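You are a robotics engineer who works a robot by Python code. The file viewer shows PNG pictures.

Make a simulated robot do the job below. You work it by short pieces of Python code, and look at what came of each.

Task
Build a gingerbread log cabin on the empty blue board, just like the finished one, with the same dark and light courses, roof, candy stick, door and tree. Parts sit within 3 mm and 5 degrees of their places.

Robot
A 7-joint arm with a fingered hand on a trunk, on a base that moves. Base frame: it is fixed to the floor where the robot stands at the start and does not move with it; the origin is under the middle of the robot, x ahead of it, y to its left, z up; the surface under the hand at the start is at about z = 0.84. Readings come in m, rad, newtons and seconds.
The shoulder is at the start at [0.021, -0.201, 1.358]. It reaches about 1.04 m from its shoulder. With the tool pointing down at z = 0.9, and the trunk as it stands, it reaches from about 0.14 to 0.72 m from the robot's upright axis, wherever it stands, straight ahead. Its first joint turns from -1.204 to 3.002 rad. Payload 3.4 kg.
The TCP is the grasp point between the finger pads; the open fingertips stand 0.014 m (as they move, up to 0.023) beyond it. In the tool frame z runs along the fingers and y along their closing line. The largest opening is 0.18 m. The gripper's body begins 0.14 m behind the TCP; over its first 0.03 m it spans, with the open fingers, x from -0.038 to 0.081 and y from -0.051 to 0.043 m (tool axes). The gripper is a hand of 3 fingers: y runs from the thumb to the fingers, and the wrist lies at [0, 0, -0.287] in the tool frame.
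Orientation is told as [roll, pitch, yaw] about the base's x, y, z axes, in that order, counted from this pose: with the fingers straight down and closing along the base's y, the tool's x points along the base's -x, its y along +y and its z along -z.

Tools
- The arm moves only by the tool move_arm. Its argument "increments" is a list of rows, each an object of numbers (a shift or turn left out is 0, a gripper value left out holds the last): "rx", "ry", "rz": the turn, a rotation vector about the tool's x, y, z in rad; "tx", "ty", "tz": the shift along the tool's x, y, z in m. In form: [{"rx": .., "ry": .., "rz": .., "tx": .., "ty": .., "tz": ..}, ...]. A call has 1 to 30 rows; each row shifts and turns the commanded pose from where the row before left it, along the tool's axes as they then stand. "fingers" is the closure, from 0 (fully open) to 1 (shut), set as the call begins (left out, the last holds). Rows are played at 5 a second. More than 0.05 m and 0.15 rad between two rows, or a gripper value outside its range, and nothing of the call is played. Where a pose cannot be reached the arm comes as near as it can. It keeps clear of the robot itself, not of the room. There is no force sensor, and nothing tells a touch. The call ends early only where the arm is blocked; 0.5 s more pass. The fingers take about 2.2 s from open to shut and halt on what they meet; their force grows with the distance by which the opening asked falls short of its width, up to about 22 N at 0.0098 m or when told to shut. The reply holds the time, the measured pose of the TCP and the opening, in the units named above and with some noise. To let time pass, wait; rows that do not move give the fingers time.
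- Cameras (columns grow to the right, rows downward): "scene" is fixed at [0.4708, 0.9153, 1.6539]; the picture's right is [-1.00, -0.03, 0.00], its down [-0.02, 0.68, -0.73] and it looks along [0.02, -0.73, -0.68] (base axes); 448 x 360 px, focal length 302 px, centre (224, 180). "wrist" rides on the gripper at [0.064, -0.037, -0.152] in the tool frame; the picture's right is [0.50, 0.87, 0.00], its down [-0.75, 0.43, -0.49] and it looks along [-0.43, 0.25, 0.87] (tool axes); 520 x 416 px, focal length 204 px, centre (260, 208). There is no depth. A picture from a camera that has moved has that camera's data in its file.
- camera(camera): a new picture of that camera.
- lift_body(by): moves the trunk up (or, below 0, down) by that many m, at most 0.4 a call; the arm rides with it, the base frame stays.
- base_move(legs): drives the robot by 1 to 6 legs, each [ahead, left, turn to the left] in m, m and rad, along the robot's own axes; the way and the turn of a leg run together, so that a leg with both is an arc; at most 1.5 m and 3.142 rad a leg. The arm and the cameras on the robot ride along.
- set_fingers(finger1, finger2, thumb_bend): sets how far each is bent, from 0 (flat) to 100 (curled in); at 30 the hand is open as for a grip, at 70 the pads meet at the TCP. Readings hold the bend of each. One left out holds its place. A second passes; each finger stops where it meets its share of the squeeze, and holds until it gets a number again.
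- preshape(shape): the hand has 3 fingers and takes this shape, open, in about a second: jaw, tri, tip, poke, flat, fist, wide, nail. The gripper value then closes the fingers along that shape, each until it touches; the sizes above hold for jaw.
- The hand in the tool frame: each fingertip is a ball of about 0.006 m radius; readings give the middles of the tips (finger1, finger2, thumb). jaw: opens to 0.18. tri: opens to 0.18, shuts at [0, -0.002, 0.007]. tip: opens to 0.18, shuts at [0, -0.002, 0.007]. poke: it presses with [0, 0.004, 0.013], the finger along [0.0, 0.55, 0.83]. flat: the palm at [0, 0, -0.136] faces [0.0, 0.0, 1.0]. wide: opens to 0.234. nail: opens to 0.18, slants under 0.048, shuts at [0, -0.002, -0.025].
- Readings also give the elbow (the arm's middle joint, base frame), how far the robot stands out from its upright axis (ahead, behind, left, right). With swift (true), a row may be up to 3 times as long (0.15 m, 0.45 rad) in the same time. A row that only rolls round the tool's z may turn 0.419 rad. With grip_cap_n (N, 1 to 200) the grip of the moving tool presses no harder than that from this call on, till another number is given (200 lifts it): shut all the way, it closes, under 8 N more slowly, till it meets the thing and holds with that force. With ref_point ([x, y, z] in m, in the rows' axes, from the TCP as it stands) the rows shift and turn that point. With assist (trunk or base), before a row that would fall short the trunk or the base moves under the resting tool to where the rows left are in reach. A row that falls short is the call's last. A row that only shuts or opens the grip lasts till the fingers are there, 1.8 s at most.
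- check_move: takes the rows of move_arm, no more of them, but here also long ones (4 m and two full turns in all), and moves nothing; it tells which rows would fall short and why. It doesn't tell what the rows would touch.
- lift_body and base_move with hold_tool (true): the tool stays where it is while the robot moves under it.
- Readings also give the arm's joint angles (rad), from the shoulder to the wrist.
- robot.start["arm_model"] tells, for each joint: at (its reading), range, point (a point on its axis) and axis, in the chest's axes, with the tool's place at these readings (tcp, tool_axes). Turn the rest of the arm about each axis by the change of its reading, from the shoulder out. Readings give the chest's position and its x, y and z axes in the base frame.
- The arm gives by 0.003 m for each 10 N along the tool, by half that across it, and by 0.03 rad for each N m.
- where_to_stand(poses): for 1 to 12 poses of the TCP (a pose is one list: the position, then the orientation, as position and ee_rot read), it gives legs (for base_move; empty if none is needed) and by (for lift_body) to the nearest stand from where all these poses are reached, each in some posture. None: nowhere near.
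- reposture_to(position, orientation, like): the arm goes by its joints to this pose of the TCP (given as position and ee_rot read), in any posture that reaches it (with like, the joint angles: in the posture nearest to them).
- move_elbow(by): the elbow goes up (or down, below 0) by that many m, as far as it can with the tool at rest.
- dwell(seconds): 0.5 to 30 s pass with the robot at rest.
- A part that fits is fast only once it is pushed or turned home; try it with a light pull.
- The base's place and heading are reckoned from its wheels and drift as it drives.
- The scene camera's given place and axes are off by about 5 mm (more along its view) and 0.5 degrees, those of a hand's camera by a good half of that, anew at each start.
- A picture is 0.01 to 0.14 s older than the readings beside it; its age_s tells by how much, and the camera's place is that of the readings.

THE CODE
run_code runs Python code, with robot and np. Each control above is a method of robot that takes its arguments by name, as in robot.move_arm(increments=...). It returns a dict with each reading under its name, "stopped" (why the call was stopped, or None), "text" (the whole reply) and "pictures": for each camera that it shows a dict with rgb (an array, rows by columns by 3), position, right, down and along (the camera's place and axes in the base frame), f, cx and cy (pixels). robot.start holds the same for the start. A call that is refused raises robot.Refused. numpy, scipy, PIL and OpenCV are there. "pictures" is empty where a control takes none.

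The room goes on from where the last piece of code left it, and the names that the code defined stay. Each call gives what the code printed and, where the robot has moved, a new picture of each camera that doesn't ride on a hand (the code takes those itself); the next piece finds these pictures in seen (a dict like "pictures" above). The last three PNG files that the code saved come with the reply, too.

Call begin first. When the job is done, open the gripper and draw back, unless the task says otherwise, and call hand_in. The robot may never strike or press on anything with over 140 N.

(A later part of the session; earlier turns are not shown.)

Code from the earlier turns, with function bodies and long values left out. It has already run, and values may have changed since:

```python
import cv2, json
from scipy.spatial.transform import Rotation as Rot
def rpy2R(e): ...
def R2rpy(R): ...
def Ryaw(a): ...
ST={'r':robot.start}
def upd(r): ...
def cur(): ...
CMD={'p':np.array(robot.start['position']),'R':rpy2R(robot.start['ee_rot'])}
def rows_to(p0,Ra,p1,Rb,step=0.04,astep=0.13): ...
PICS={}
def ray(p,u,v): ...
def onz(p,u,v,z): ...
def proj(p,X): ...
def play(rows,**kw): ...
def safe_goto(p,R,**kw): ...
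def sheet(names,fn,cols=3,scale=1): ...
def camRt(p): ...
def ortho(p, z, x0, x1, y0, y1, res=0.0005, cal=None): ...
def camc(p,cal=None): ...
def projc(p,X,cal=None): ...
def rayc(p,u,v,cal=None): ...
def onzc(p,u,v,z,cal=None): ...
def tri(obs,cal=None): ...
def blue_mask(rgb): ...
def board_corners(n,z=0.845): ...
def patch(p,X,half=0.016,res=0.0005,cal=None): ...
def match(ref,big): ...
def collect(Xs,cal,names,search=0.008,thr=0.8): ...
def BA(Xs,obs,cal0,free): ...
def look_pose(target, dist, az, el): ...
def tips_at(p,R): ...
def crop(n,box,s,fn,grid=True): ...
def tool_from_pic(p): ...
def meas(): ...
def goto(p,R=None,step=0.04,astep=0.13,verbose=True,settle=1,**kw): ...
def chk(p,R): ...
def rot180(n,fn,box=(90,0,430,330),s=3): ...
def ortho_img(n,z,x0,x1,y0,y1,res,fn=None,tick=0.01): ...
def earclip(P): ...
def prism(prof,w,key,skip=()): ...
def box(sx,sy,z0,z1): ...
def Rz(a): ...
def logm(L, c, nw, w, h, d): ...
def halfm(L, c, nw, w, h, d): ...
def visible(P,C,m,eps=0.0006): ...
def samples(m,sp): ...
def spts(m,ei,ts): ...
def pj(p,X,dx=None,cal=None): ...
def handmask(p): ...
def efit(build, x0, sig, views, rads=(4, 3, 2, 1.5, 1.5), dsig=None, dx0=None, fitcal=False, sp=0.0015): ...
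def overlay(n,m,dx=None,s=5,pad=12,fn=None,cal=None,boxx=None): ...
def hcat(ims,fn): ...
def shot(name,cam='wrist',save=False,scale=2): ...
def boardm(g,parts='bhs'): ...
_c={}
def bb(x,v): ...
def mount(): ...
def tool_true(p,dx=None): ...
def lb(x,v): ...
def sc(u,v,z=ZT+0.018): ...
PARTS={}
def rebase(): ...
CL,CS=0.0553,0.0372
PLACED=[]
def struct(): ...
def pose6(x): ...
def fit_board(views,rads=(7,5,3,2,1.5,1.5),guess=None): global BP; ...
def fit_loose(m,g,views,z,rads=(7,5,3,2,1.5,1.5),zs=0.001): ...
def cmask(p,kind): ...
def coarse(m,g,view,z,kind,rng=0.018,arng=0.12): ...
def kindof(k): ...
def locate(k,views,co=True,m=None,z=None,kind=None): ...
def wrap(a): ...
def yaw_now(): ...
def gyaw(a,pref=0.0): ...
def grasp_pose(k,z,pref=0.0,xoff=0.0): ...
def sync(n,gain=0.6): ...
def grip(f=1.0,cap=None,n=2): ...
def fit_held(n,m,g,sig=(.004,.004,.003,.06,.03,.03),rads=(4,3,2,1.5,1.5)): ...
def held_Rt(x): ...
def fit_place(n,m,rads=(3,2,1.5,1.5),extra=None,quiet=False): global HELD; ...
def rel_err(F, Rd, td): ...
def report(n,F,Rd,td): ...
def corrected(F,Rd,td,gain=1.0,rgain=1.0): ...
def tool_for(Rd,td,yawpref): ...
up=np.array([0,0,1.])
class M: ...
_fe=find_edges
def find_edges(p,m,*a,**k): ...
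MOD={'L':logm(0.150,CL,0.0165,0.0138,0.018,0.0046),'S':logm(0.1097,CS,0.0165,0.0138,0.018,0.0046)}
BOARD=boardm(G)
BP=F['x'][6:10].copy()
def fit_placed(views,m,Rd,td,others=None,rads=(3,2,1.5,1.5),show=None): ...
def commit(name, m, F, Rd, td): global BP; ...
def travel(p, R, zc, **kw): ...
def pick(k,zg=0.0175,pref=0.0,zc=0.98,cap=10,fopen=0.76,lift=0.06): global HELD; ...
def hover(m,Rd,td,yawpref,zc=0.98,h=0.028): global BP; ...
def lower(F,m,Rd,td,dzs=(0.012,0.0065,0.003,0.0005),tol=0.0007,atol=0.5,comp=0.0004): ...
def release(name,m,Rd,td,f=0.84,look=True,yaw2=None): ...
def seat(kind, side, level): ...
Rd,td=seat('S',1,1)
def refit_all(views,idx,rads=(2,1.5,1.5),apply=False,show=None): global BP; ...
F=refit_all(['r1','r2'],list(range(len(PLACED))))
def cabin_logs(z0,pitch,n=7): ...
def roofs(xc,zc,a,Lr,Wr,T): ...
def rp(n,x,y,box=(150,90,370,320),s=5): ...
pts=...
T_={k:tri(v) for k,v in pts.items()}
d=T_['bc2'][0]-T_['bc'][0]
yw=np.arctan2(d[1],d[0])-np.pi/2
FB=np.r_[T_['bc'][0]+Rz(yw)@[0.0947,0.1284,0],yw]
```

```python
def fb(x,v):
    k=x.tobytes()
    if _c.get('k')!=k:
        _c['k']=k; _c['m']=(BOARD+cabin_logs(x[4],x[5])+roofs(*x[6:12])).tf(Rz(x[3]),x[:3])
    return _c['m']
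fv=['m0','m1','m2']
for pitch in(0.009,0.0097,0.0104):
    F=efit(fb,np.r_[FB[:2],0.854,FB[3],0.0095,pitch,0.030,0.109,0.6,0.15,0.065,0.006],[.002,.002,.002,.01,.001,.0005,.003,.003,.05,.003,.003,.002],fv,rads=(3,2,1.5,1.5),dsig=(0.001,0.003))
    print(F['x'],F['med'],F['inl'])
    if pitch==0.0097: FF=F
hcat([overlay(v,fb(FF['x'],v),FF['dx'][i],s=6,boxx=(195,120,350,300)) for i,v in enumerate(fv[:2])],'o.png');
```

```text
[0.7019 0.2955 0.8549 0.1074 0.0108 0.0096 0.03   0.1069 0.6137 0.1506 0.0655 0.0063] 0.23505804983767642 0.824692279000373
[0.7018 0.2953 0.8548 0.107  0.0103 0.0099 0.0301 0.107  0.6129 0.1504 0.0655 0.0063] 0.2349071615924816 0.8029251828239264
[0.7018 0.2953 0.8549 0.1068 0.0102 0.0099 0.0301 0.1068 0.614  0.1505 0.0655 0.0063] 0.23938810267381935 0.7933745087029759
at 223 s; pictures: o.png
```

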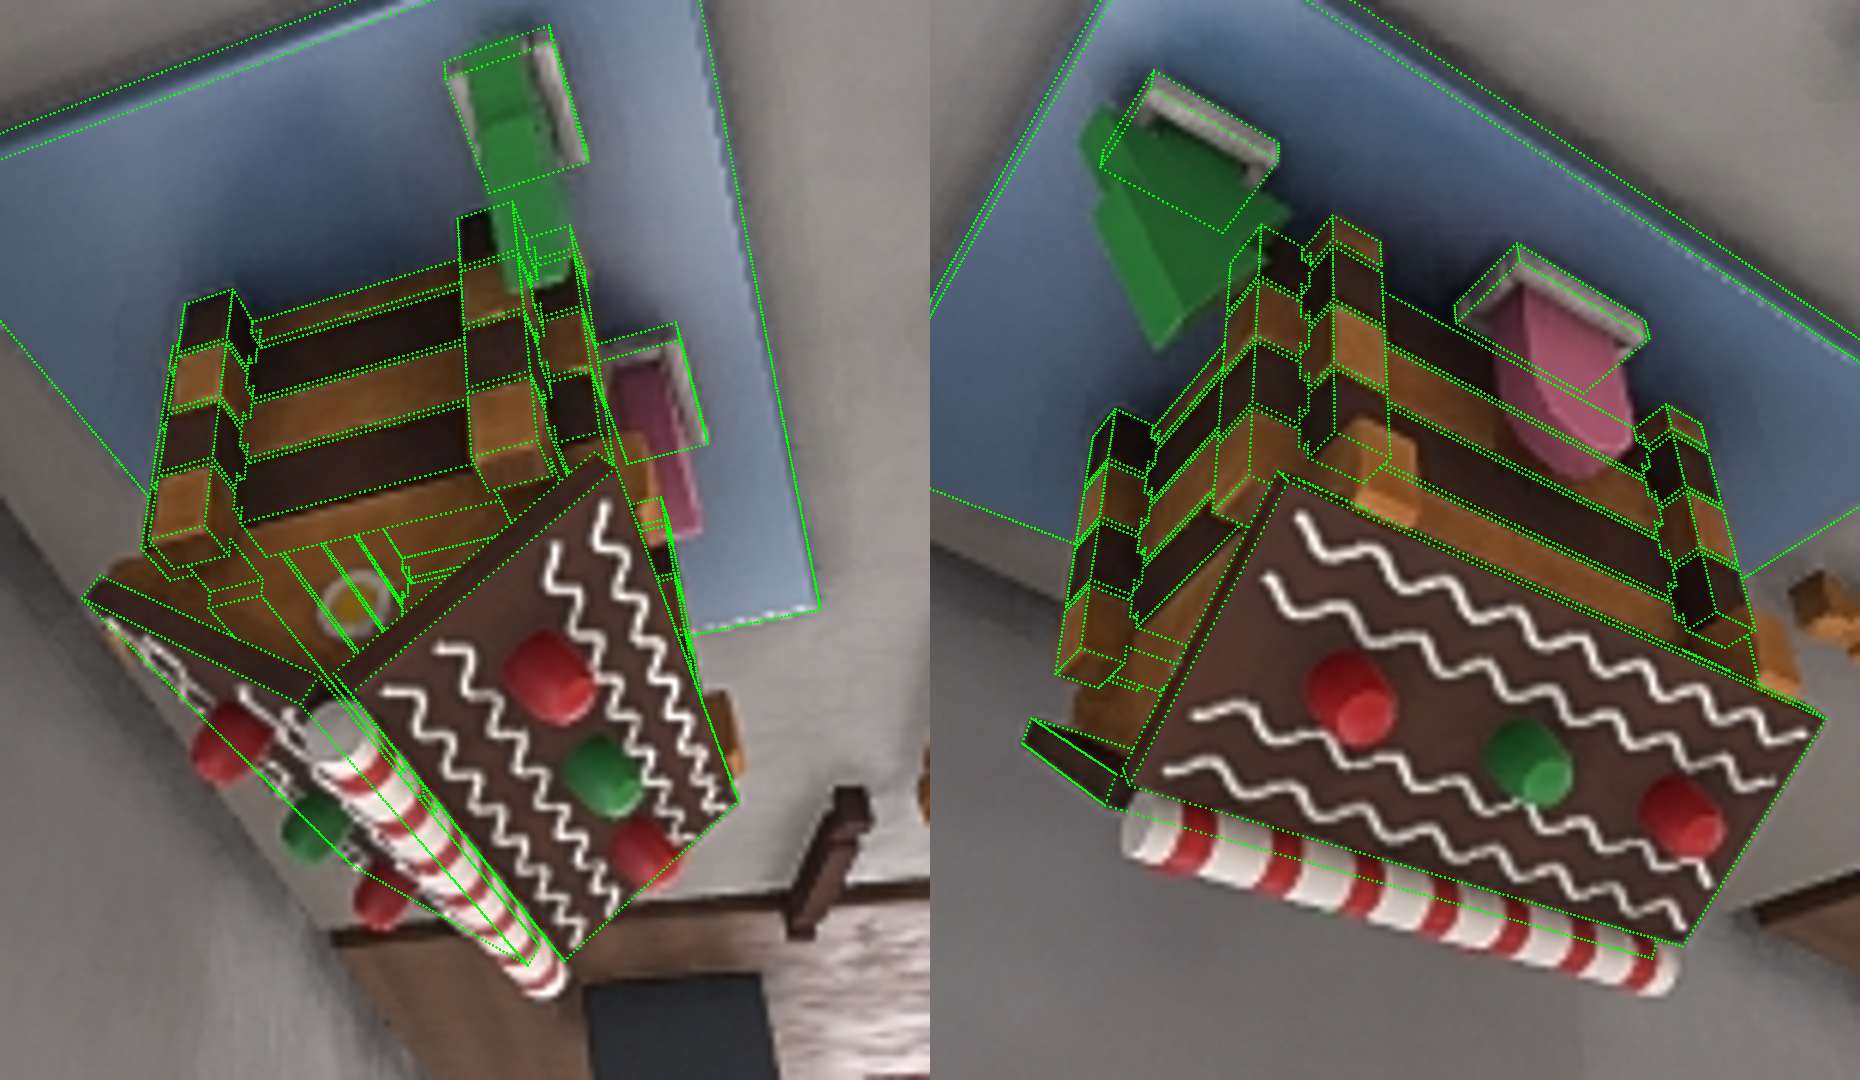

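```python
MOD={'L':logm(0.150,CL,0.0165,0.0138,0.018,0.0044),'S':logm(0.1097,CS,0.0165,0.0138,0.018,0.0044)}
def zl(level): return 0.0097+0.0096*level
for i,(n,m,R,t) in enumerate(PLACED): t[2]=zl(i//2)
_seat=seat
def seat(kind,side,level):
    R,t=_seat(kind,side,level); t[2]=zl(level); return R,t
F=refit_all(['r1','r2'],list(range(len(PLACED))),apply=True)
def do_log(k,side,level,yawpref,pref=None,zc=0.98):
    global Rd,td,F
    m=MOD[k[0]]
    pick(k,zg=0.0185,pref=yawpref if pref is None else pref,zc=zc)
    Rd,td=seat(k[0],side,level)
    F=hover(m,Rd,td,yawpref,zc=zc)
    F=lower(F,m,Rd,td,dzs=(0.012,0.0065,0.003,0.0006),comp=0.0002)
    if not F['ok']: return
    n0=len(PLACED); F=release(k,m,Rd,td)
    if len(PLACED)>n0:
        F=refit_all(['r1','r2'],list(range(max(0,len(PLACED)-4),len(PLACED))),apply=True); overlay('r2',F['m'],F['dx'][1],fn='o.png',s=3)
do_log('SD2',-1,1,0.0)
```

```text
board [-0.2  0.1  0.3  2.2] med 0.11 inl 0.91
  LD3 at [37.7  -0.75  9.63] chg [-0.07 -0.55 -0.07] deg [ 0.29  0.01 -0.02] yaw 89.99
  LD4 at [-37.29  -0.65   9.71] chg [ 0.54 -0.79  0.01] deg [ 0.35  0.2  -0.33] yaw 89.66
  SD1 at [ 0.41 54.23 19.52] chg [ 0.4  -0.23  0.22] deg [ 0.31 -0.22 -0.1 ] yaw -0.12
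SD2 [ 0.356  -0.2711  0.8496  2.8233] shift [  1.4  -3.5 -76.5] med 0.07 inl 0.94 280
SD2 [ 0.3564 -0.2709  0.8492  2.8244] shift [0.4 0.2 1.1] med 0.08 inl 0.97 290
g3 held [ 1.72 -6.68  9.49] [ 0.33 -0.68  0.14] sd [0.12 0.1  0.47] [0.43 0.49 0.13] med 0.07 inl 0.95 291
g5 held [ 1.86 -6.22  8.81] [-1.27 -2.03 -1.29] sd [0.1  0.11 0.5 ] [0.53 0.51 0.14] med 0.09 inl 0.91 230
0.0154 [[0.0063, 0.0053, 0.0048], [-0.0051, 0.0043, 0.0057], [0.0003, -0.0157, 0.0075]]
seat off [ 0.  -0.5] yaw -0.05 span err 0.91
p0 off mm [ 0.66  1.23 99.18] deg [ 0.1  -0.74  1.1 ] | held [ 1.9 -6.4  8.8] [-1.2 -2.6 -2.5] | brd [-1.4 -1.  -0.   1.1] med 0.1 inl 0.96 935
p1 off mm [-0.16 -0.12 26.72] deg [-0.32 -0.31 -0.12] | held [ 1.9 -6.3  8.9] [-1.  -2.9 -2.5] | brd [ 0.4  0.2  0.3 -0.5] med 0.11 inl 0.9 980
dz12.0 off mm [ 0.05 -0.16 11.64] deg [-1.39  0.31  0.35] | held [ 1.8 -6.2  8.9] [ 0.2 -2.8 -2.5] | brd [ 0.8  0.6  0.3 -2.4] med 0.12 inl 0.93 977
dz6.5 off mm [0.52 0.09 6.6 ] deg [-0.81  0.02 -0.03] | held [ 1.8 -6.3  8.9] [ 0.6 -2.7 -2.5] | brd [ 1.2 -0.2  0.8  0.6] med 0.12 inl 0.92 1011
dz3.0 off mm [-0.65 -0.59  3.11] deg [ 0.21 -0.5   0.01] | held [ 1.8 -6.2  9. ] [ 0.1 -3.3 -2.5] | brd [0.4 1.3 0.3 0.9] med 0.13 inl 0.94 966
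dz0.6 off mm [-0.12  0.45  0.38] deg [-0.04  0.25 -0.16] | held [ 1.8 -6.3  9. ] [ 0.4 -3.1 -2.4] | brd [1.  0.6 0.7 2.4] med 0.16 inl 0.91 998
['r1'] placed off mm [-0.23 -0.37  0.23] deg [ 0.09 -0.18 -0.44] | brd [ 1.6  0.9 -0.1  2.1] med 0.12 inl 0.9 969
['r2'] placed off mm [ 0.84 -0.33  0.  ] deg [ 0.24 -0.35 -0.23] | brd [ 0.5  1.1 -0.3  1.6] med 0.14 inl 0.93 1008
['r1', 'r2'] placed off mm [ 0.03 -0.33 -0.01] deg [ 0.07  0.05 -0.35] | brd [ 1.1  1.  -0.2  1.8] med 0.13 inl 0.91 1977
OK SD2
board [ 0.1  0.  -0.1 -0.2] med 0.09 inl 0.92
  LD3 at [37.35 -1.04  9.83] chg [-0.35 -0.29  0.13] deg [ 0.39  0.37 -0.19] yaw 89.81
  LD4 at [-37.21  -0.92   9.9 ] chg [ 0.08 -0.27  0.2 ] deg [0.08 0.14 0.12] yaw 89.78
  SD1 at [ 0.75 54.38 19.4 ] chg [0.35 0.15 0.1 ] deg [0.46 0.15 0.2 ] yaw 0.08
  SD2 at [  0.52 -56.13  19.03] chg [ 0.49 -0.   -0.27] deg [0.08 0.34 0.04] yaw -0.35
at 252 s; pictures: scene, held.png, o.png
```

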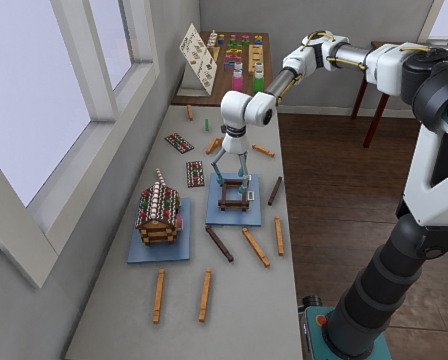

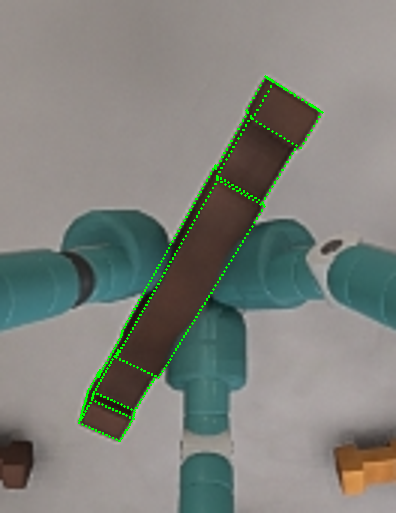

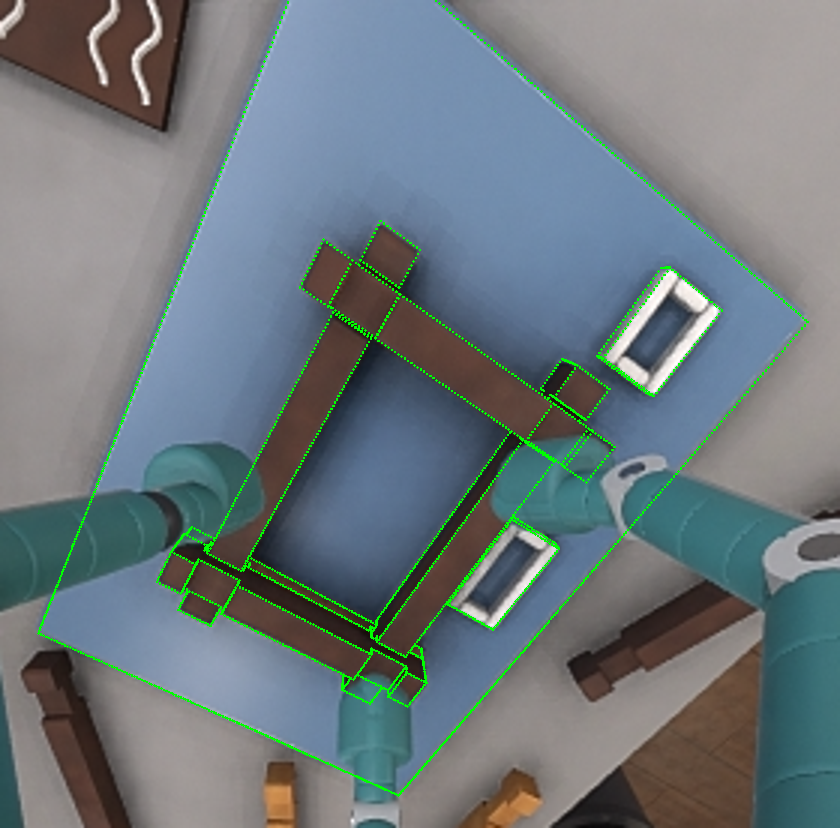

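```python
def seat(kind,side,level,pull=0.0004):
    c=CL if kind=='S' else CS; P=[]
    for n,m,R,t in PLACED[2*level-2:2*level]:
        ax=1 if kind=='S' else 0
        P.append(max([t+R@[c,0,0],t-R@[c,0,0]],key=lambda q:side*q[ax]))
    ax2=0 if kind=='S' else 1
    P.sort(key=lambda q:q[ax2]); mid=(P[0]+P[1])/2; d=P[1]-P[0]
    nom=np.array([0,side*CL]) if kind=='S' else np.array([side*CS,0]); ynom=0 if kind=='S' else np.pi/2
    xy=mid[:2]+np.clip(nom-mid[:2],-pull,pull); yw=np.arctan2(d[1],d[0]); yw=ynom+0.6*(yw-ynom)
    print('seat off',((xy-nom)*1000).round(2),'yaw',np.degrees(yw-ynom).round(2),'span err',round((np.linalg.norm(d)-2*(CS if kind=='S' else CL))*1000,2))
    return Rz(yw),np.r_[xy,zl(level)]
do_log('LL4',1,2,np.pi/2,zc=1.04)
```

```text
LL4 [0.6704 0.5266 0.8501 1.65  ] shift [-0.3 -4.6  1.1] med 0.12 inl 0.98 295
LL4 [0.671  0.5259 0.8509 1.6486] shift [ 0.5 -0.8 -1.4] med 0.08 inl 0.98 300
g3 held [-0.41 -5.71  9.62] [ 0.26 -0.4  -0.02] sd [0.11 0.11 0.52] [0.4  0.47 0.11] med 0.08 inl 0.95 300
g5 held [-2.61 -7.4   9.18] [-2.15  0.08  4.97] sd [0.11 0.13 0.55] [0.44 0.48 0.11] med 0.1 inl 0.94 276
0.0122 [[0.0029, 0.0038, 0.0072], [-0.007, 0.0039, 0.006], [0.0001, -0.0172, 0.0074]]
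seat off [ 0.24 -0.56] yaw -0.07 span err 0.18
p0 off mm [  0.47   1.22 146.84] deg [-0.26 -0.58 -1.46] | held [-2.9 -7.9  8.8] [-1.5  0.7  6.6] | brd [ 1.3 -0.8  0.9 -2.4] med 0.14 inl 0.9 962
p1 off mm [ 0.76 -1.51 27.2 ] deg [-0.6  -0.71 -0.21] | held [-2.9 -7.9  8.4] [-1.1  1.1  6.6] | brd [-1.7 -0.7 -0.7 -0.5] med 0.12 inl 0.94 992
dz12.0 off mm [ 0.04  0.91 12.74] deg [-0.27 -0.03  0.31] | held [-2.8 -7.9  8.1] [-1.   1.3  6.5] | brd [-0.6  1.9  0.9 -0.4] med 0.11 inl 0.92 973
dz6.5 off mm [-0.29 -0.07  6.72] deg [-0.42 -0.01  0.32] | held [-2.9 -8.   8.1] [-1.   1.4  6.5] | brd [-0.3  1.5 -0.2 -1.3] med 0.14 inl 0.92 1046
dz3.0 off mm [-0.09  0.02  3.31] deg [ 0.08  0.06 -0.15] | held [-2.9 -8.   8.1] [-1.   1.5  6.4] | brd [0.6 0.2 0.1 1.3] med 0.14 inl 0.91 1070
dz0.6 off mm [-0.06 -0.02  0.84] deg [ 0.08 -0.07 -0.21] | held [-2.9 -8.   8. ] [-0.8  1.6  6.5] | brd [1.4 0.3 0.4 0.9] med 0.14 inl 0.92 1078
['r1'] placed off mm [ 0.28 -0.57  0.93] deg [-0.27 -0.58  0.01] | brd [1.5 0.8 1.3 1.1] med 0.12 inl 0.94 1012
['r2'] placed off mm [ 0.73 -0.2  -0.26] deg [ 0.07  0.25 -0.13] | brd [-0.2  0.3  0.4  0.8] med 0.11 inl 0.87 1110
['r1', 'r2'] placed off mm [ 0.34 -0.51  0.58] deg [ 0.09 -0.32 -0.09] | brd [0.6 0.6 1.  0.9] med 0.13 inl 0.9 2108
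OK LL4
board [ 0.  -0.1  0.1 -0.8] med 0.12 inl 0.91
  LD4 at [-37.24  -0.66   9.64] chg [-0.03  0.26 -0.06] deg [ 0.14 -0.13  0.01] yaw 89.78
  SD1 at [ 0.85 54.6  19.34] chg [0.1  0.22 0.04] deg [0.4  0.46 0.43] yaw 0.51
  SD2 at [  0.67 -55.99  19.08] chg [ 0.15  0.14 -0.22] deg [0.24 0.28 0.1 ] yaw -0.25
  LL4 at [37.78 -0.92 29.43] chg [0.01 0.15 0.53] deg [ 0.15 -0.25  0.05] yaw 89.88
at 284 s; pictures: scene, held.png, o.png
```

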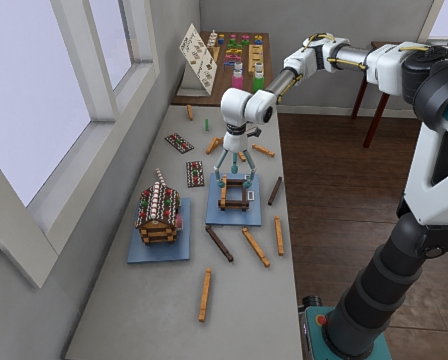

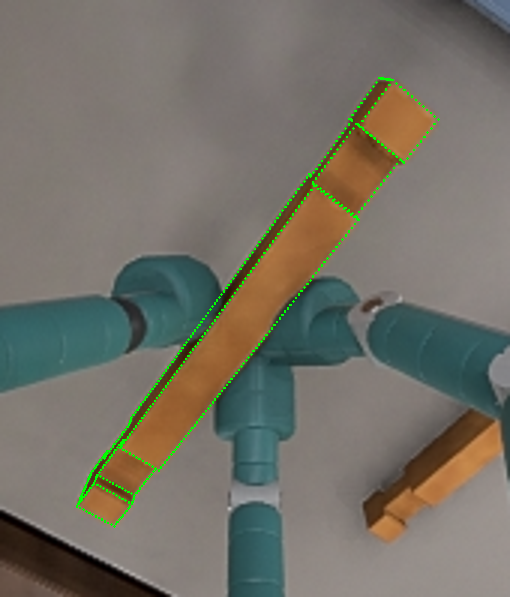

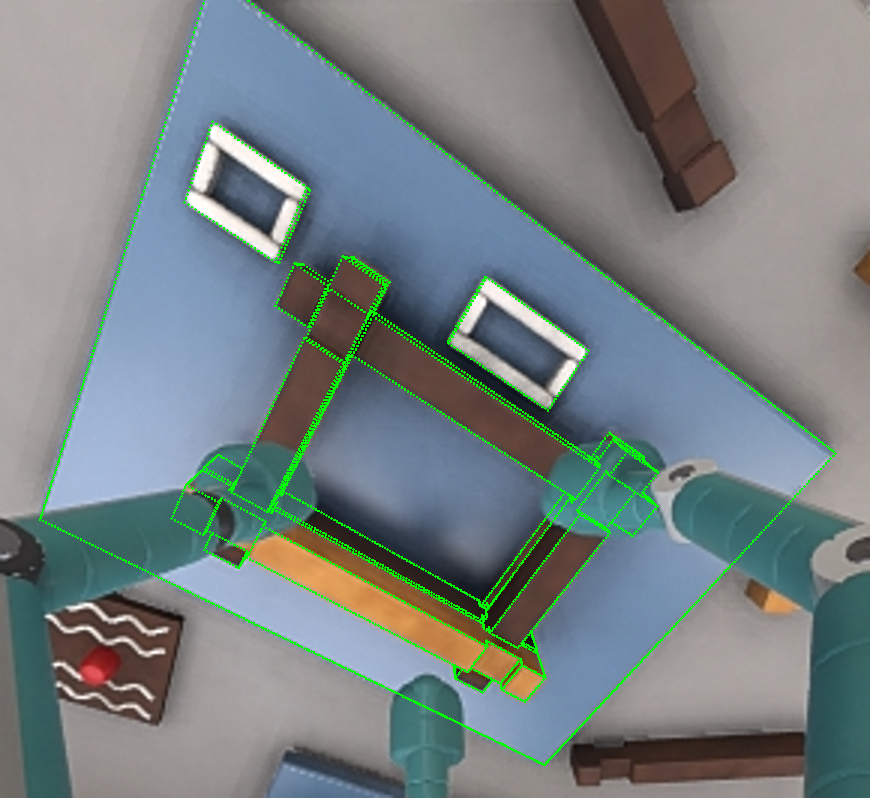

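```python
do_log('LL3',-1,2,np.pi/2,zc=1.0)
```

```text
LL3 [0.5421 0.5188 0.8505 1.5081] shift [ 0.6 -3.8 -1.3] med 0.09 inl 0.98 287
LL3 [0.5423 0.5197 0.8493 1.5099] shift [0.2 1.  1.8] med 0.06 inl 0.95 300
g3 held [ 1.24 -5.51  9.79] [0.08 0.27 0.01] sd [0.11 0.11 0.52] [0.4  0.46 0.11] med 0.08 inl 0.94 300
g5 held [-0.2  -8.25  8.79] [-1.63  0.12  2.66] sd [0.11 0.11 0.54] [0.43 0.47 0.1 ] med 0.09 inl 0.93 268
0.0176 [[0.0041, 0.0047, 0.0056], [-0.0065, 0.0026, 0.0055], [0.0002, -0.0178, 0.007]]
seat off [ 0.36 -0.38] yaw -0.06 span err -0.5
p0 off mm [ -0.05  -0.12 106.92] deg [ 0.1   0.74 -0.08] | held [-0.1 -8.4  8.6] [-2.   0.3  2.8] | brd [-0.1 -0.9 -1.2  0.2] med 0.15 inl 0.88 1229
p1 off mm [ 0.96 -0.9  28.18] deg [ 0.23 -0.51 -0.25] | held [-0.2 -8.4  8.4] [-1.7  0.3  2.8] | brd [ 1.2  2.5 -0.5  2.8] med 0.13 inl 0.89 1164
dz12.0 off mm [ 0.12 -0.72 12.18] deg [-0.4  -0.51  0.26] | held [-0.1 -8.5  8.3] [-1.6  0.4  2.8] | brd [-2.4  0.   0.8 -0.3] med 0.14 inl 0.84 1095
dz6.5 off mm [-0.14  0.49  6.69] deg [-0.05 -0.2  -0.12] | held [-0.1 -8.5  8.1] [-1.5  0.5  2.8] | brd [-1.3 -0.9  1.3 -3. ] med 0.15 inl 0.83 1101
dz3.0 off mm [-0.09  0.22  2.66] deg [-0.48 -0.08 -0.1 ] | held [-0.1 -8.5  8.2] [-1.6  0.8  2.8] | brd [ 0.3 -0.4  1.6 -3.2] med 0.17 inl 0.85 1111
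dz0.6 off mm [ 0.79 -0.56  0.93] deg [-0.16 -0.39 -0.04] | held [-0.1 -8.5  8.1] [-1.4  0.5  2.7] | brd [ 0.5 -0.3  1.5 -1.1] med 0.16 inl 0.82 1074
['r1'] placed off mm [ 0.92 -0.47  1.14] deg [-0.32 -0.81  0.75] | brd [-2.  -1.6  0.5 -2.8] med 0.19 inl 0.86 1122
['r2'] placed off mm [0.3  0.09 0.4 ] deg [-0.75 -3.86 -0.3 ] | brd [-1.9 -1.1  0.5 -3.2] med 0.14 inl 0.88 1203
['r1', 'r2'] placed off mm [ 0.29 -0.32  0.29] deg [ 0.29 -4.02 -0.18] | brd [-2.  -1.4  0.6 -3.1] med 0.16 inl 0.86 2317
CHECK LL3
at 314 s; pictures: scene, held.png, o.png
```

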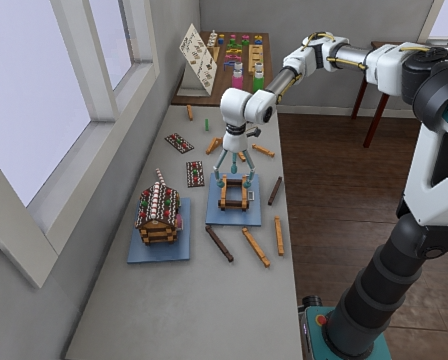

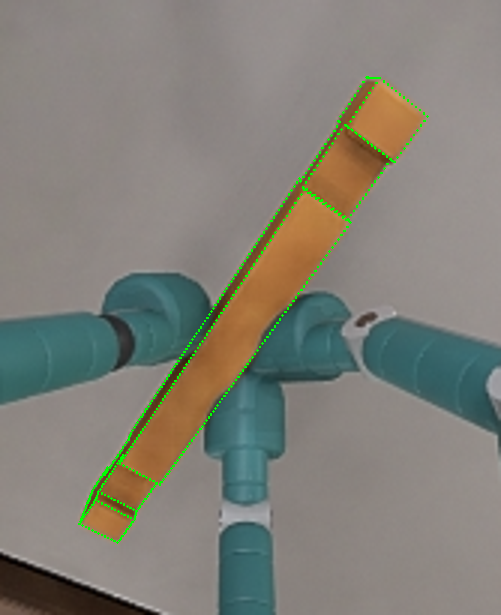

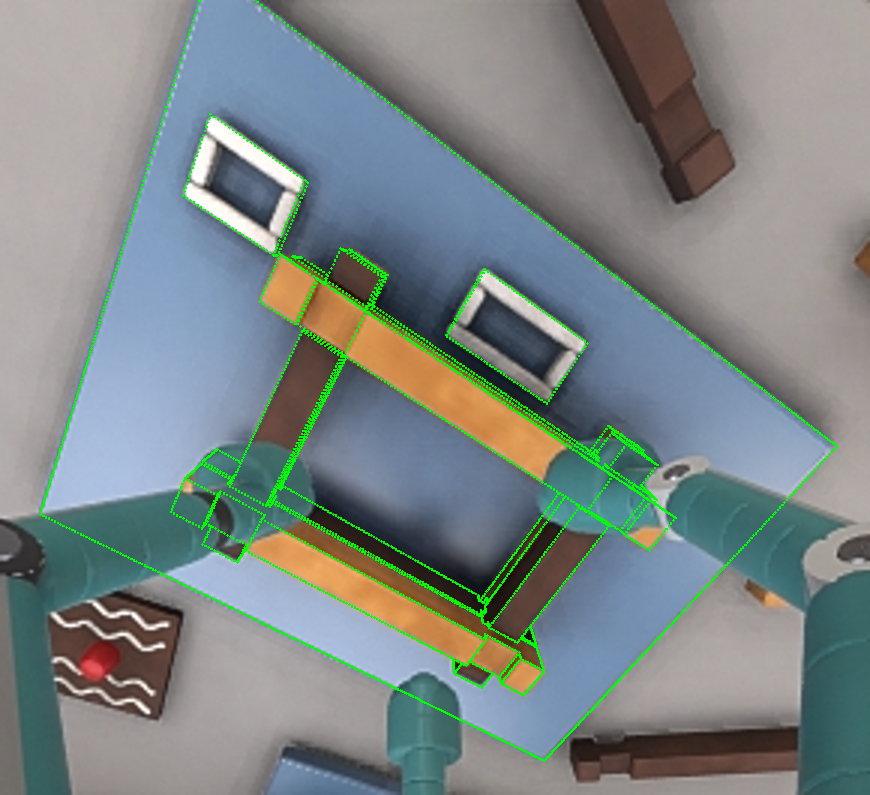

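```python
OM=np.zeros((416,520),np.uint8)
cv2.fillPoly(OM,[np.array([(62,165),(122,165),(168,385),(168,416),(52,416)]),np.array([(405,165),(465,165),(485,416),(382,416)]),np.array([(248,262),(276,262),(285,416),(245,416)]),np.array([(110,108),(163,108),(160,140),(120,190),(85,170)]),np.array([(363,108),(420,108),(445,172),(408,190),(370,145)])],1)
_hm=handmask
def handmask(p):
    if 'hm' not in p:
        m=_hm(p)
        if p['f']<250 and 25<np.mean(p['read']['bend'])<50: p['hm']=m|(OM>0)
    return p['hm']
def inspect(h,yaws=(0.25,1.85,-1.3),back=0.03):
    vs_=[]
    for i,yw in enumerate(yaws):
        R=Ryaw(yw); c=np.r_[BP[:2],BP[2]+h]; off=R@np.array([0.866,-0.5,0])*back
        if i==0: goto(np.r_[CMD['p'][:2],max(c[2],CMD['p'][2])],verbose=False,settle=0)
        if abs(yw-yaw_now())>2.6: goto(c,Ryaw((yw+yaw_now())/2),verbose=False,settle=0)
        goto(c+off,R,settle=3,fingers=0.0,verbose=False)
        if ST['r']['width']<0.175: upd(robot.dwell(seconds=1.0))
        shot('i%d'%i); sync('i%d'%i); vs_.append('i%d'%i)
    return vs_
commit('LL3',MOD['L'],F,Rd,td)
iv=inspect(0.085)
F=refit_all(iv,list(range(6)),apply=True)
hcat([overlay(v,F['m'],F['dx'][i],s=4,boxx=(180,100,340,290)) for i,v in enumerate(iv)],'o.png');
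```

```text
board [-0.   1.   0.   1.8] med 0.12 inl 0.92
  LD3 at [37.57 -0.68 10.67] chg [0.22 0.36 0.97] deg [0.07 1.52 0.01] yaw 89.82
  LD4 at [-37.11  -0.5   10.4 ] chg [0.13 0.16 0.7 ] deg [ 0.09 -0.38 -0.02] yaw 89.76
  SD1 at [ 0.37 54.86 19.31] chg [-0.48  0.27  0.01] deg [ 0.66 -0.16 -1.01] yaw -0.5
  SD2 at [  0.19 -55.89  19.22] chg [-0.48  0.1  -0.08] deg [-0.7   0.14 -0.24] yaw -0.49
  LL4 at [37.74 -0.95 29.32] chg [-0.05 -0.03  0.42] deg [ 0.05 -0.19 -0.08] yaw 89.8
  LL3 at [-37.07  -0.61  29.31] chg [-0.51  0.09  0.41] deg [ 0.13  0.58 -0.07] yaw 89.7
at 326 s; pictures: scene, o.png
```

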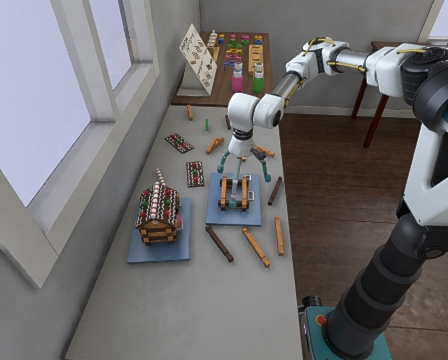

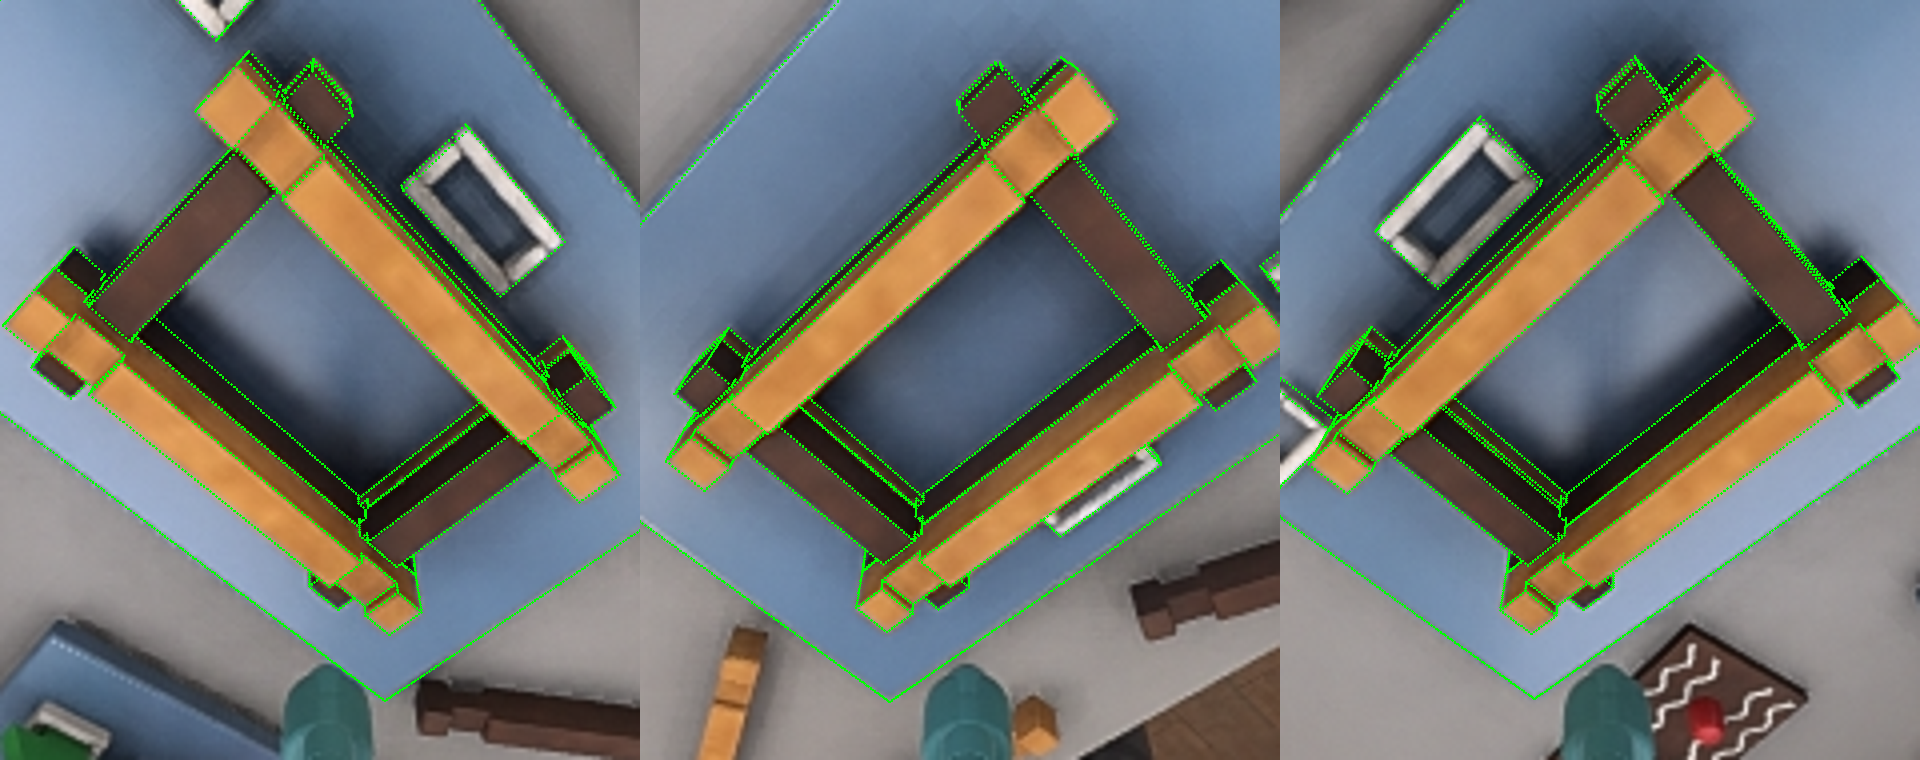

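```python
def zl(level): return 0.0098*(level+1)
for i,(n,m,R,t) in enumerate(PLACED): t[2]=zl(i//2)
def find_edges(p,m,dx=None,rad=3.0,cal=None,sp=0.0015):
    f=_fe(p,m,dx,rad,cal,sp)
    if f is None: return f
    f['w']=f['w']*m.W[f['ei']]
    if len(f['ei'])>1:
        es=np.unique(f['ei']); A=pj(p,m.V[m.E[es,0]],dx,cal); B=pj(p,m.V[m.E[es,1]],dx,cal); D=B-A; L=np.linalg.norm(D,axis=1)+1e-9; D/=L[:,None]
        uv=pj(p,spts(m,f['ei'],f['ts']),dx,cal); N=np.c_[-D[:,1],D[:,0]]
        al=uv@D.T-(A*D).sum(1); nd=abs(uv@N.T-(A*N).sum(1))
        near=(al>0)&(al<L)&(nd<1.8)&(abs(f['nr']@N.T)>0.9)&(es[None]!=f['ei'][:,None])
        f['w']=f['w']*np.where(near.any(1),0.35,1.0)
    return f
def finish(k,m,Rd,td,f=0.84,h=None,nfit=4):
    global F
    r=grip(f,n=3); shot('r0')
    goto(CMD['p']+0.024*up,step=0.008,settle=0,verbose=False); goto(CMD['p']+0.016*up,settle=3,verbose=False); shot('r1')
    yaws=(0.25,1.85) if yaw_now()<0.8 else (1.85,0.25)
    iv=inspect(td[2]+0.058 if h is None else h,yaws)
    PLACED.append((k,m,Rd.copy(),td.copy()))
    F=refit_all(iv+['r1'],list(range(max(0,len(PLACED)-nfit),len(PLACED))),rads=(3,2,1.5,1.5),apply=True)
    hcat([overlay(v,F['m'],F['dx'][i],s=4,boxx=(165,85,355,300)) for i,v in enumerate(iv)],'o.png')
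def do_log(k,side,level,yawpref,pref=None,zc=0.98):
    global Rd,td,F
    m=MOD[k[0]]
    pick(k,zg=0.0185,pref=yawpref if pref is None else pref,zc=zc)
    Rd,td=seat(k[0],side,level)
    F=hover(m,Rd,td,yawpref,zc=zc)
    F=lower(F,m,Rd,td,dzs=(0.012,0.0065,0.003,0.0008),comp=0.0003)
    if F['ok']: finish(k,m,Rd,td)
do_log('SL2',1,3,0.0)
```

```text
SL2 [ 0.3383 -0.1434  0.85   -0.6589] shift [ 0.3  2.6 -0.9] med 0.07 inl 0.97 280
SL2 [ 0.3387 -0.1449  0.8504 -0.6563] shift [ 0.5 -1.6  2.6] med 0.1 inl 0.98 291
g3 held [ 1.42 -6.38  8.6 ] [ 0.24 -0.47 -0.05] sd [0.23 0.15 0.68] [0.48 0.66 0.17] med 0.07 inl 0.97 291
g5 held [ 0.75 -6.7   8.03] [0.56 0.04 1.55] sd [0.24 0.16 0.75] [0.52 0.68 0.18] med 0.08 inl 0.96 234
0.0153 [[0.0049, 0.005, 0.0059], [-0.0057, 0.0037, 0.006], [0.0002, -0.0171, 0.0073]]
seat off [ 0.18 -0.38] yaw -0.16 span err 0.3
p0 off mm [-0.15  0.84 79.44] deg [-0.08 -0.15 -0.11] | held [ 0.7 -6.8  7.7] [0.5 0.3 1.7] | brd [ 0.9 -0.2  0.1  2.5] med 0.09 inl 0.98 1573
p1 off mm [ 0.25  0.35 28.1 ] deg [-0.42  0.21  0.12] | held [ 0.7 -6.9  7.3] [1.  0.5 1.7] | brd [-0.3 -2.   0.3 -1.7] med 0.11 inl 0.97 1455
dz12.0 off mm [-0.89 -0.04 11.85] deg [0.09 0.48 0.17] | held [ 0.9 -7.   7.1] [1.2 0.7 1.7] | brd [-0.3  1.4 -0.2 -0.4] med 0.1 inl 0.97 1392
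dz6.5 off mm [0.18 0.17 5.99] deg [-0.2   0.33 -0.23] | held [ 0.9 -7.   7. ] [1.3 0.8 1.7] | brd [-0.4  1.6  0.5 -1.7] med 0.1 inl 0.95 1399
dz3.0 off mm [ 0.51 -0.44  2.6 ] deg [ 0.08 -0.18 -0.2 ] | held [ 0.9 -6.9  7. ] [1.1 0.8 1.8] | brd [-0.7  0.6 -0.6 -1.4] med 0.11 inl 0.94 1409
dz0.8 off mm [-0.2   0.08  1.01] deg [ 0.11 -0.01  0.26] | held [ 0.8 -6.8  7.2] [1.1 1.  1.7] | brd [-1.6  1.2  0.9 -0.7] med 0.11 inl 0.94 1401
board [-0.4  1.3 -0.8 -0.3] med 0.09 inl 0.98
  SD2 at [  0.2  -55.75  19.18] chg [ 0.01  0.14 -0.42] deg [-0.21  0.01  0.07] yaw -0.42
  LL4 at [37.69 -0.39 29.47] chg [-0.05  0.56  0.07] deg [ 0.09 -0.04  0.05] yaw 89.85
  LL3 at [-36.83  -0.13  29.46] chg [0.24 0.48 0.06] deg [ 0.18  0.3  -0.17] yaw 89.52
  SL2 at [ 0.69 55.08 39.08] chg [ 0.52  0.16 -0.12] deg [-0.03  0.05  0.13] yaw -0.03
at 358 s; pictures: scene, held.png, o.png
```

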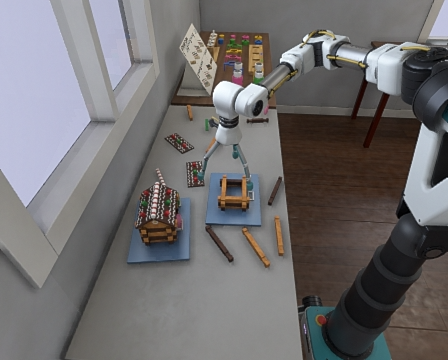

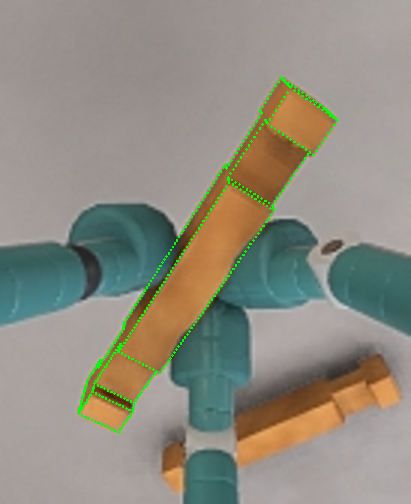

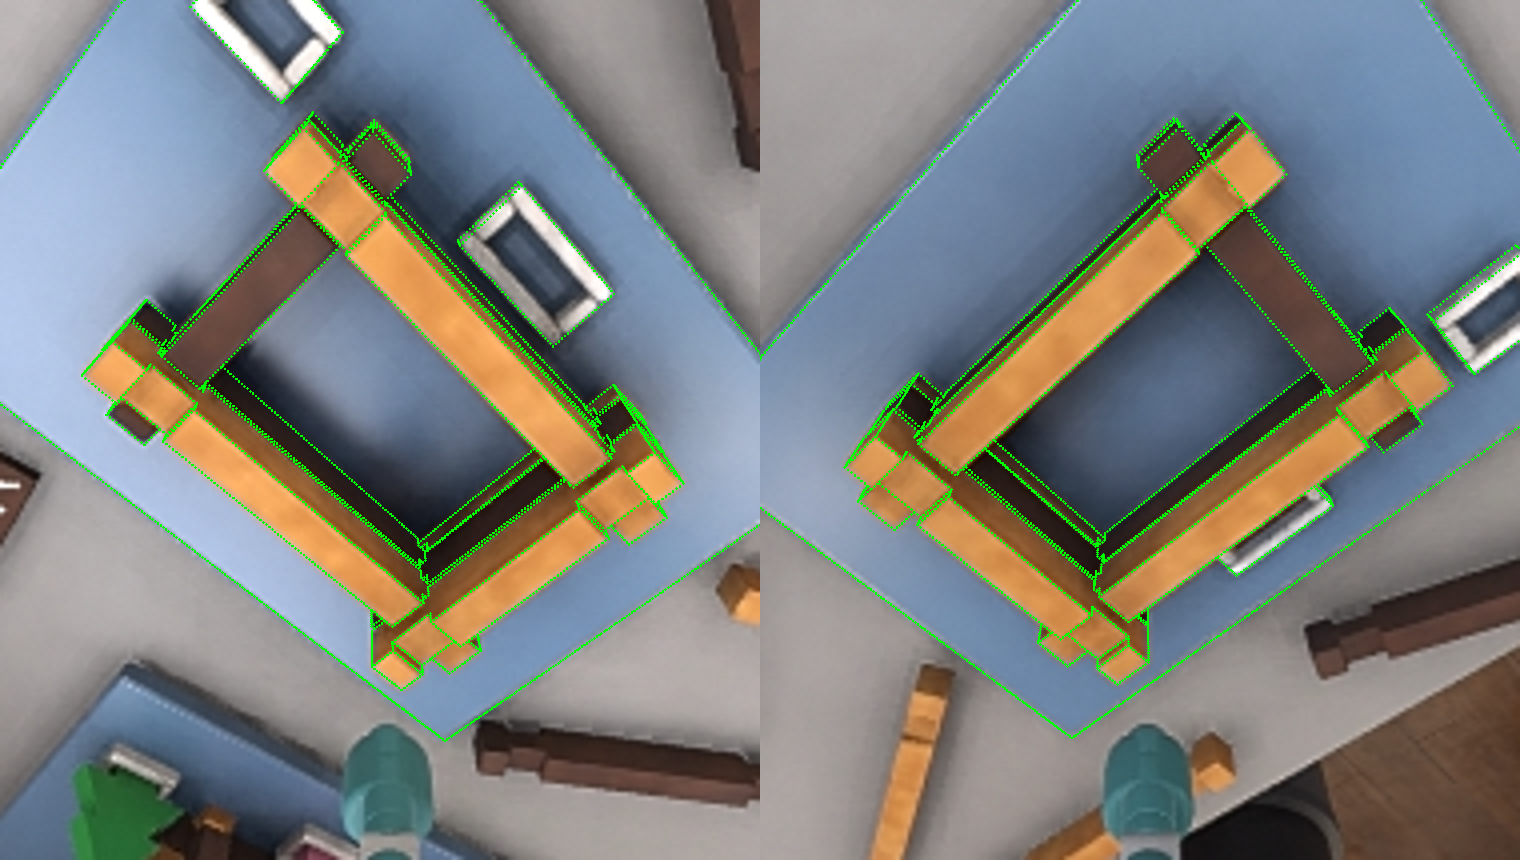

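```python
do_log('SL1',-1,3,0.0)
```

```text
SL1 [ 0.4438 -0.1233  0.8501  1.9478] shift [ 4.1 -2.  13.6] med 0.09 inl 0.97 281
SL1 [ 0.4432 -0.122   0.8499  1.9319] shift [ -0.6   1.3 -15.9] med 0.29 inl 0.71 242
Traceback (most recent call last):
  File "code44", line 1, in <module>
    do_log('SL1',-1,3,0.0)
    ~~~~~~^^^^^^^^^^^^^^^^
  File "code43", line 27, in do_log
    pick(k,zg=0.0185,pref=yawpref if pref is None else pref,zc=zc)
    ~~~~^^^^^^^^^^^^^^^^^^^^^^^^^^^^^^^^^^^^^^^^^^^^^^^^^^^^^^^^^^
  File "code32", line 30, in pick
    shot('g2'); sync('g2',0.7); F=locate(k,['g2'],co=False); assert F['inl']>0.8
                                                                    ^^^^^^^^^^^^
AssertionError
at 368 s; pictures: scene
```

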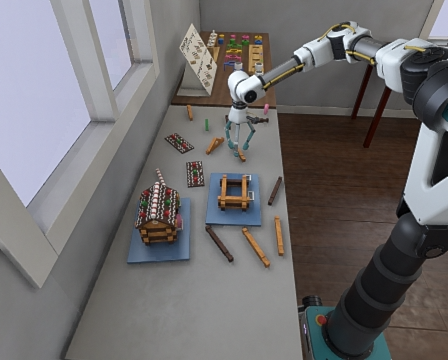

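```python
shot('g2'); F=locate('SL1',['g2']); overlay('g2',F['m'],F['dx'][0],fn='o.png',pad=40); print(tool_from_pic(PICS['g2'])[0],ST['r']['position'],CMD['p'])
```

```text
SL1 [ 0.4409 -0.1225  0.8503  1.9486] shift [-2.3 -0.5 16.7] med 0.12 inl 0.99 290
[ 0.4486 -0.1204  0.8789] [0.4488, -0.1218, 0.8787] [ 0.4489 -0.1211  0.8792]
at 368 s; pictures: o.png
```

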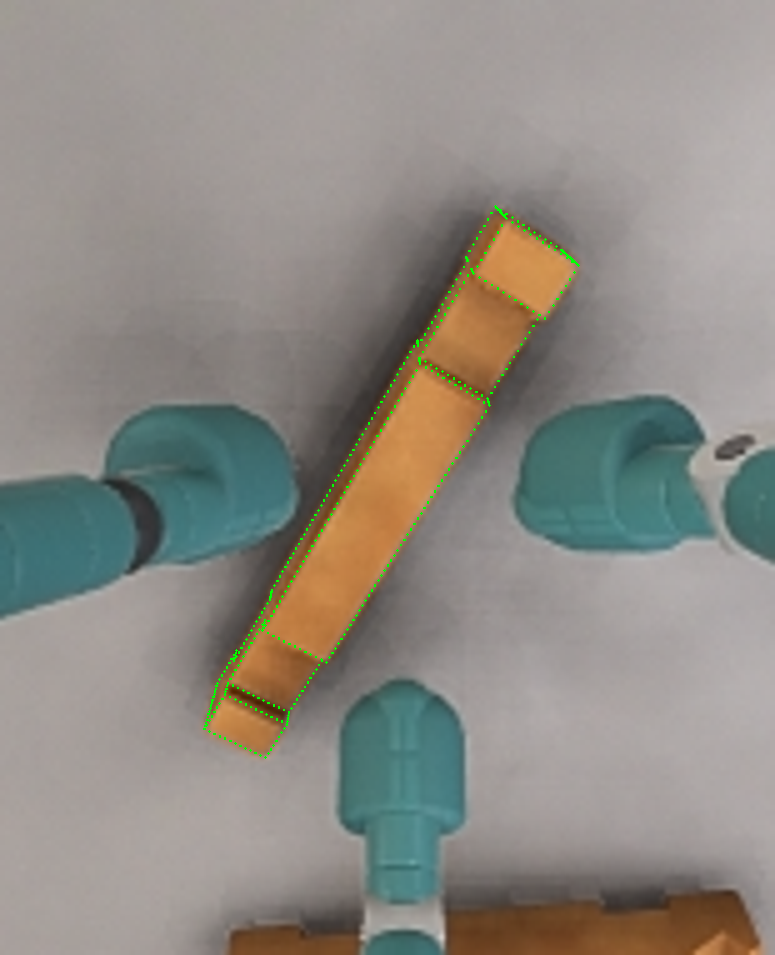

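```python
_loc=locate
def locate(k,views,co=True,**kw): return _loc(k,views,co=True,**kw)
do_log('SL1',-1,3,0.0,zc=0.97)
```

```text
SL1 [ 0.4417 -0.1232  0.85    1.9489] shift [ 0.8 -0.7  0.3] med 0.1 inl 0.99 278
SL1 [ 0.442  -0.122   0.8502  1.9481] shift [ 0.3  1.2 -0.8] med 0.11 inl 0.95 290
g3 held [-1.91 -5.72  9.64] [-7.64 -1.44 -0.1 ] sd [0.33 0.25 0.92] [1.1  0.86 0.24] med 0.12 inl 0.92 276
g5 held [-3.89 -7.94  7.12] [-0.98 -0.49  6.73] sd [0.25 0.15 0.7 ] [0.52 0.66 0.18] med 0.07 inl 0.95 245
0.0143 [[0.002, 0.0039, 0.0071], [-0.0067, 0.0044, 0.005], [-0.0005, -0.0175, 0.007]]
seat off [0. 0.] yaw -0.12 span err 0.43
p0 off mm [ 0.19 -0.63 67.27] deg [ 0.6   0.64 -1.27] | held [-3.9 -8.3  7.3] [-1.4  0.2  7.9] | brd [-0.5  0.5  1.   2. ] med 0.1 inl 0.98 1142
p1 off mm [-0.12  0.52 28.9 ] deg [-0.19  0.55  0.31] | held [-4.1 -8.3  7.2] [-1.4  0.4  7.9] | brd [ 0.5 -0.4  0.4 -4.1] med 0.11 inl 0.96 1193
dz12.0 off mm [ 0.34  0.02 11.  ] deg [-0.34  0.28  0.34] | held [-4.  -8.4  7.1] [-1.2  0.6  7.9] | brd [-1.4  0.6 -0.6  2. ] med 0.1 inl 0.96 1193
dz6.5 off mm [-0.19 -0.03  7.35] deg [-0.16 -0.11 -0.22] | held [-3.9 -8.4  7. ] [-1.1  0.7  7.9] | brd [ 0.5 -0.5 -0.7  1.1] med 0.1 inl 0.97 1191
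dz3.0 off mm [-0.16  0.02  2.91] deg [-0.74 -0.12 -0.34] | held [-4.  -8.1  6.9] [-0.7  0.7  8. ] | brd [-0.7 -0.3 -0.2  1.5] med 0.1 inl 0.95 1180
dz0.8 off mm [ 0.54 -0.07  1.12] deg [-0.18 -0.08  0.16] | held [-4.  -8.2  6.9] [-0.6  0.7  8. ] | brd [ 0.5 -0.4  0.7  1.2] med 0.11 inl 0.95 1188
board [-0.2  0.3 -0.6  1.1] med 0.1 inl 0.99
  LL4 at [37.06 -0.65 29.35] chg [-0.63 -0.26 -0.05] deg [ 0.33 -0.02 -0.4 ] yaw 89.45
  LL3 at [-38.01   0.04  29.55] chg [-1.18  0.17  0.15] deg [ 0.32  0.25 -0.33] yaw 89.19
  SL2 at [ 0.41 55.14 39.35] chg [-0.28  0.06  0.15] deg [ 0.27  0.36 -0.11] yaw -0.14
  SL1 at [ -1.09 -55.56  38.75] chg [-1.09 -0.26 -0.45] deg [ 0.33  0.59 -0.31] yaw -0.43
at 398 s; pictures: scene, held.png, o.png
```

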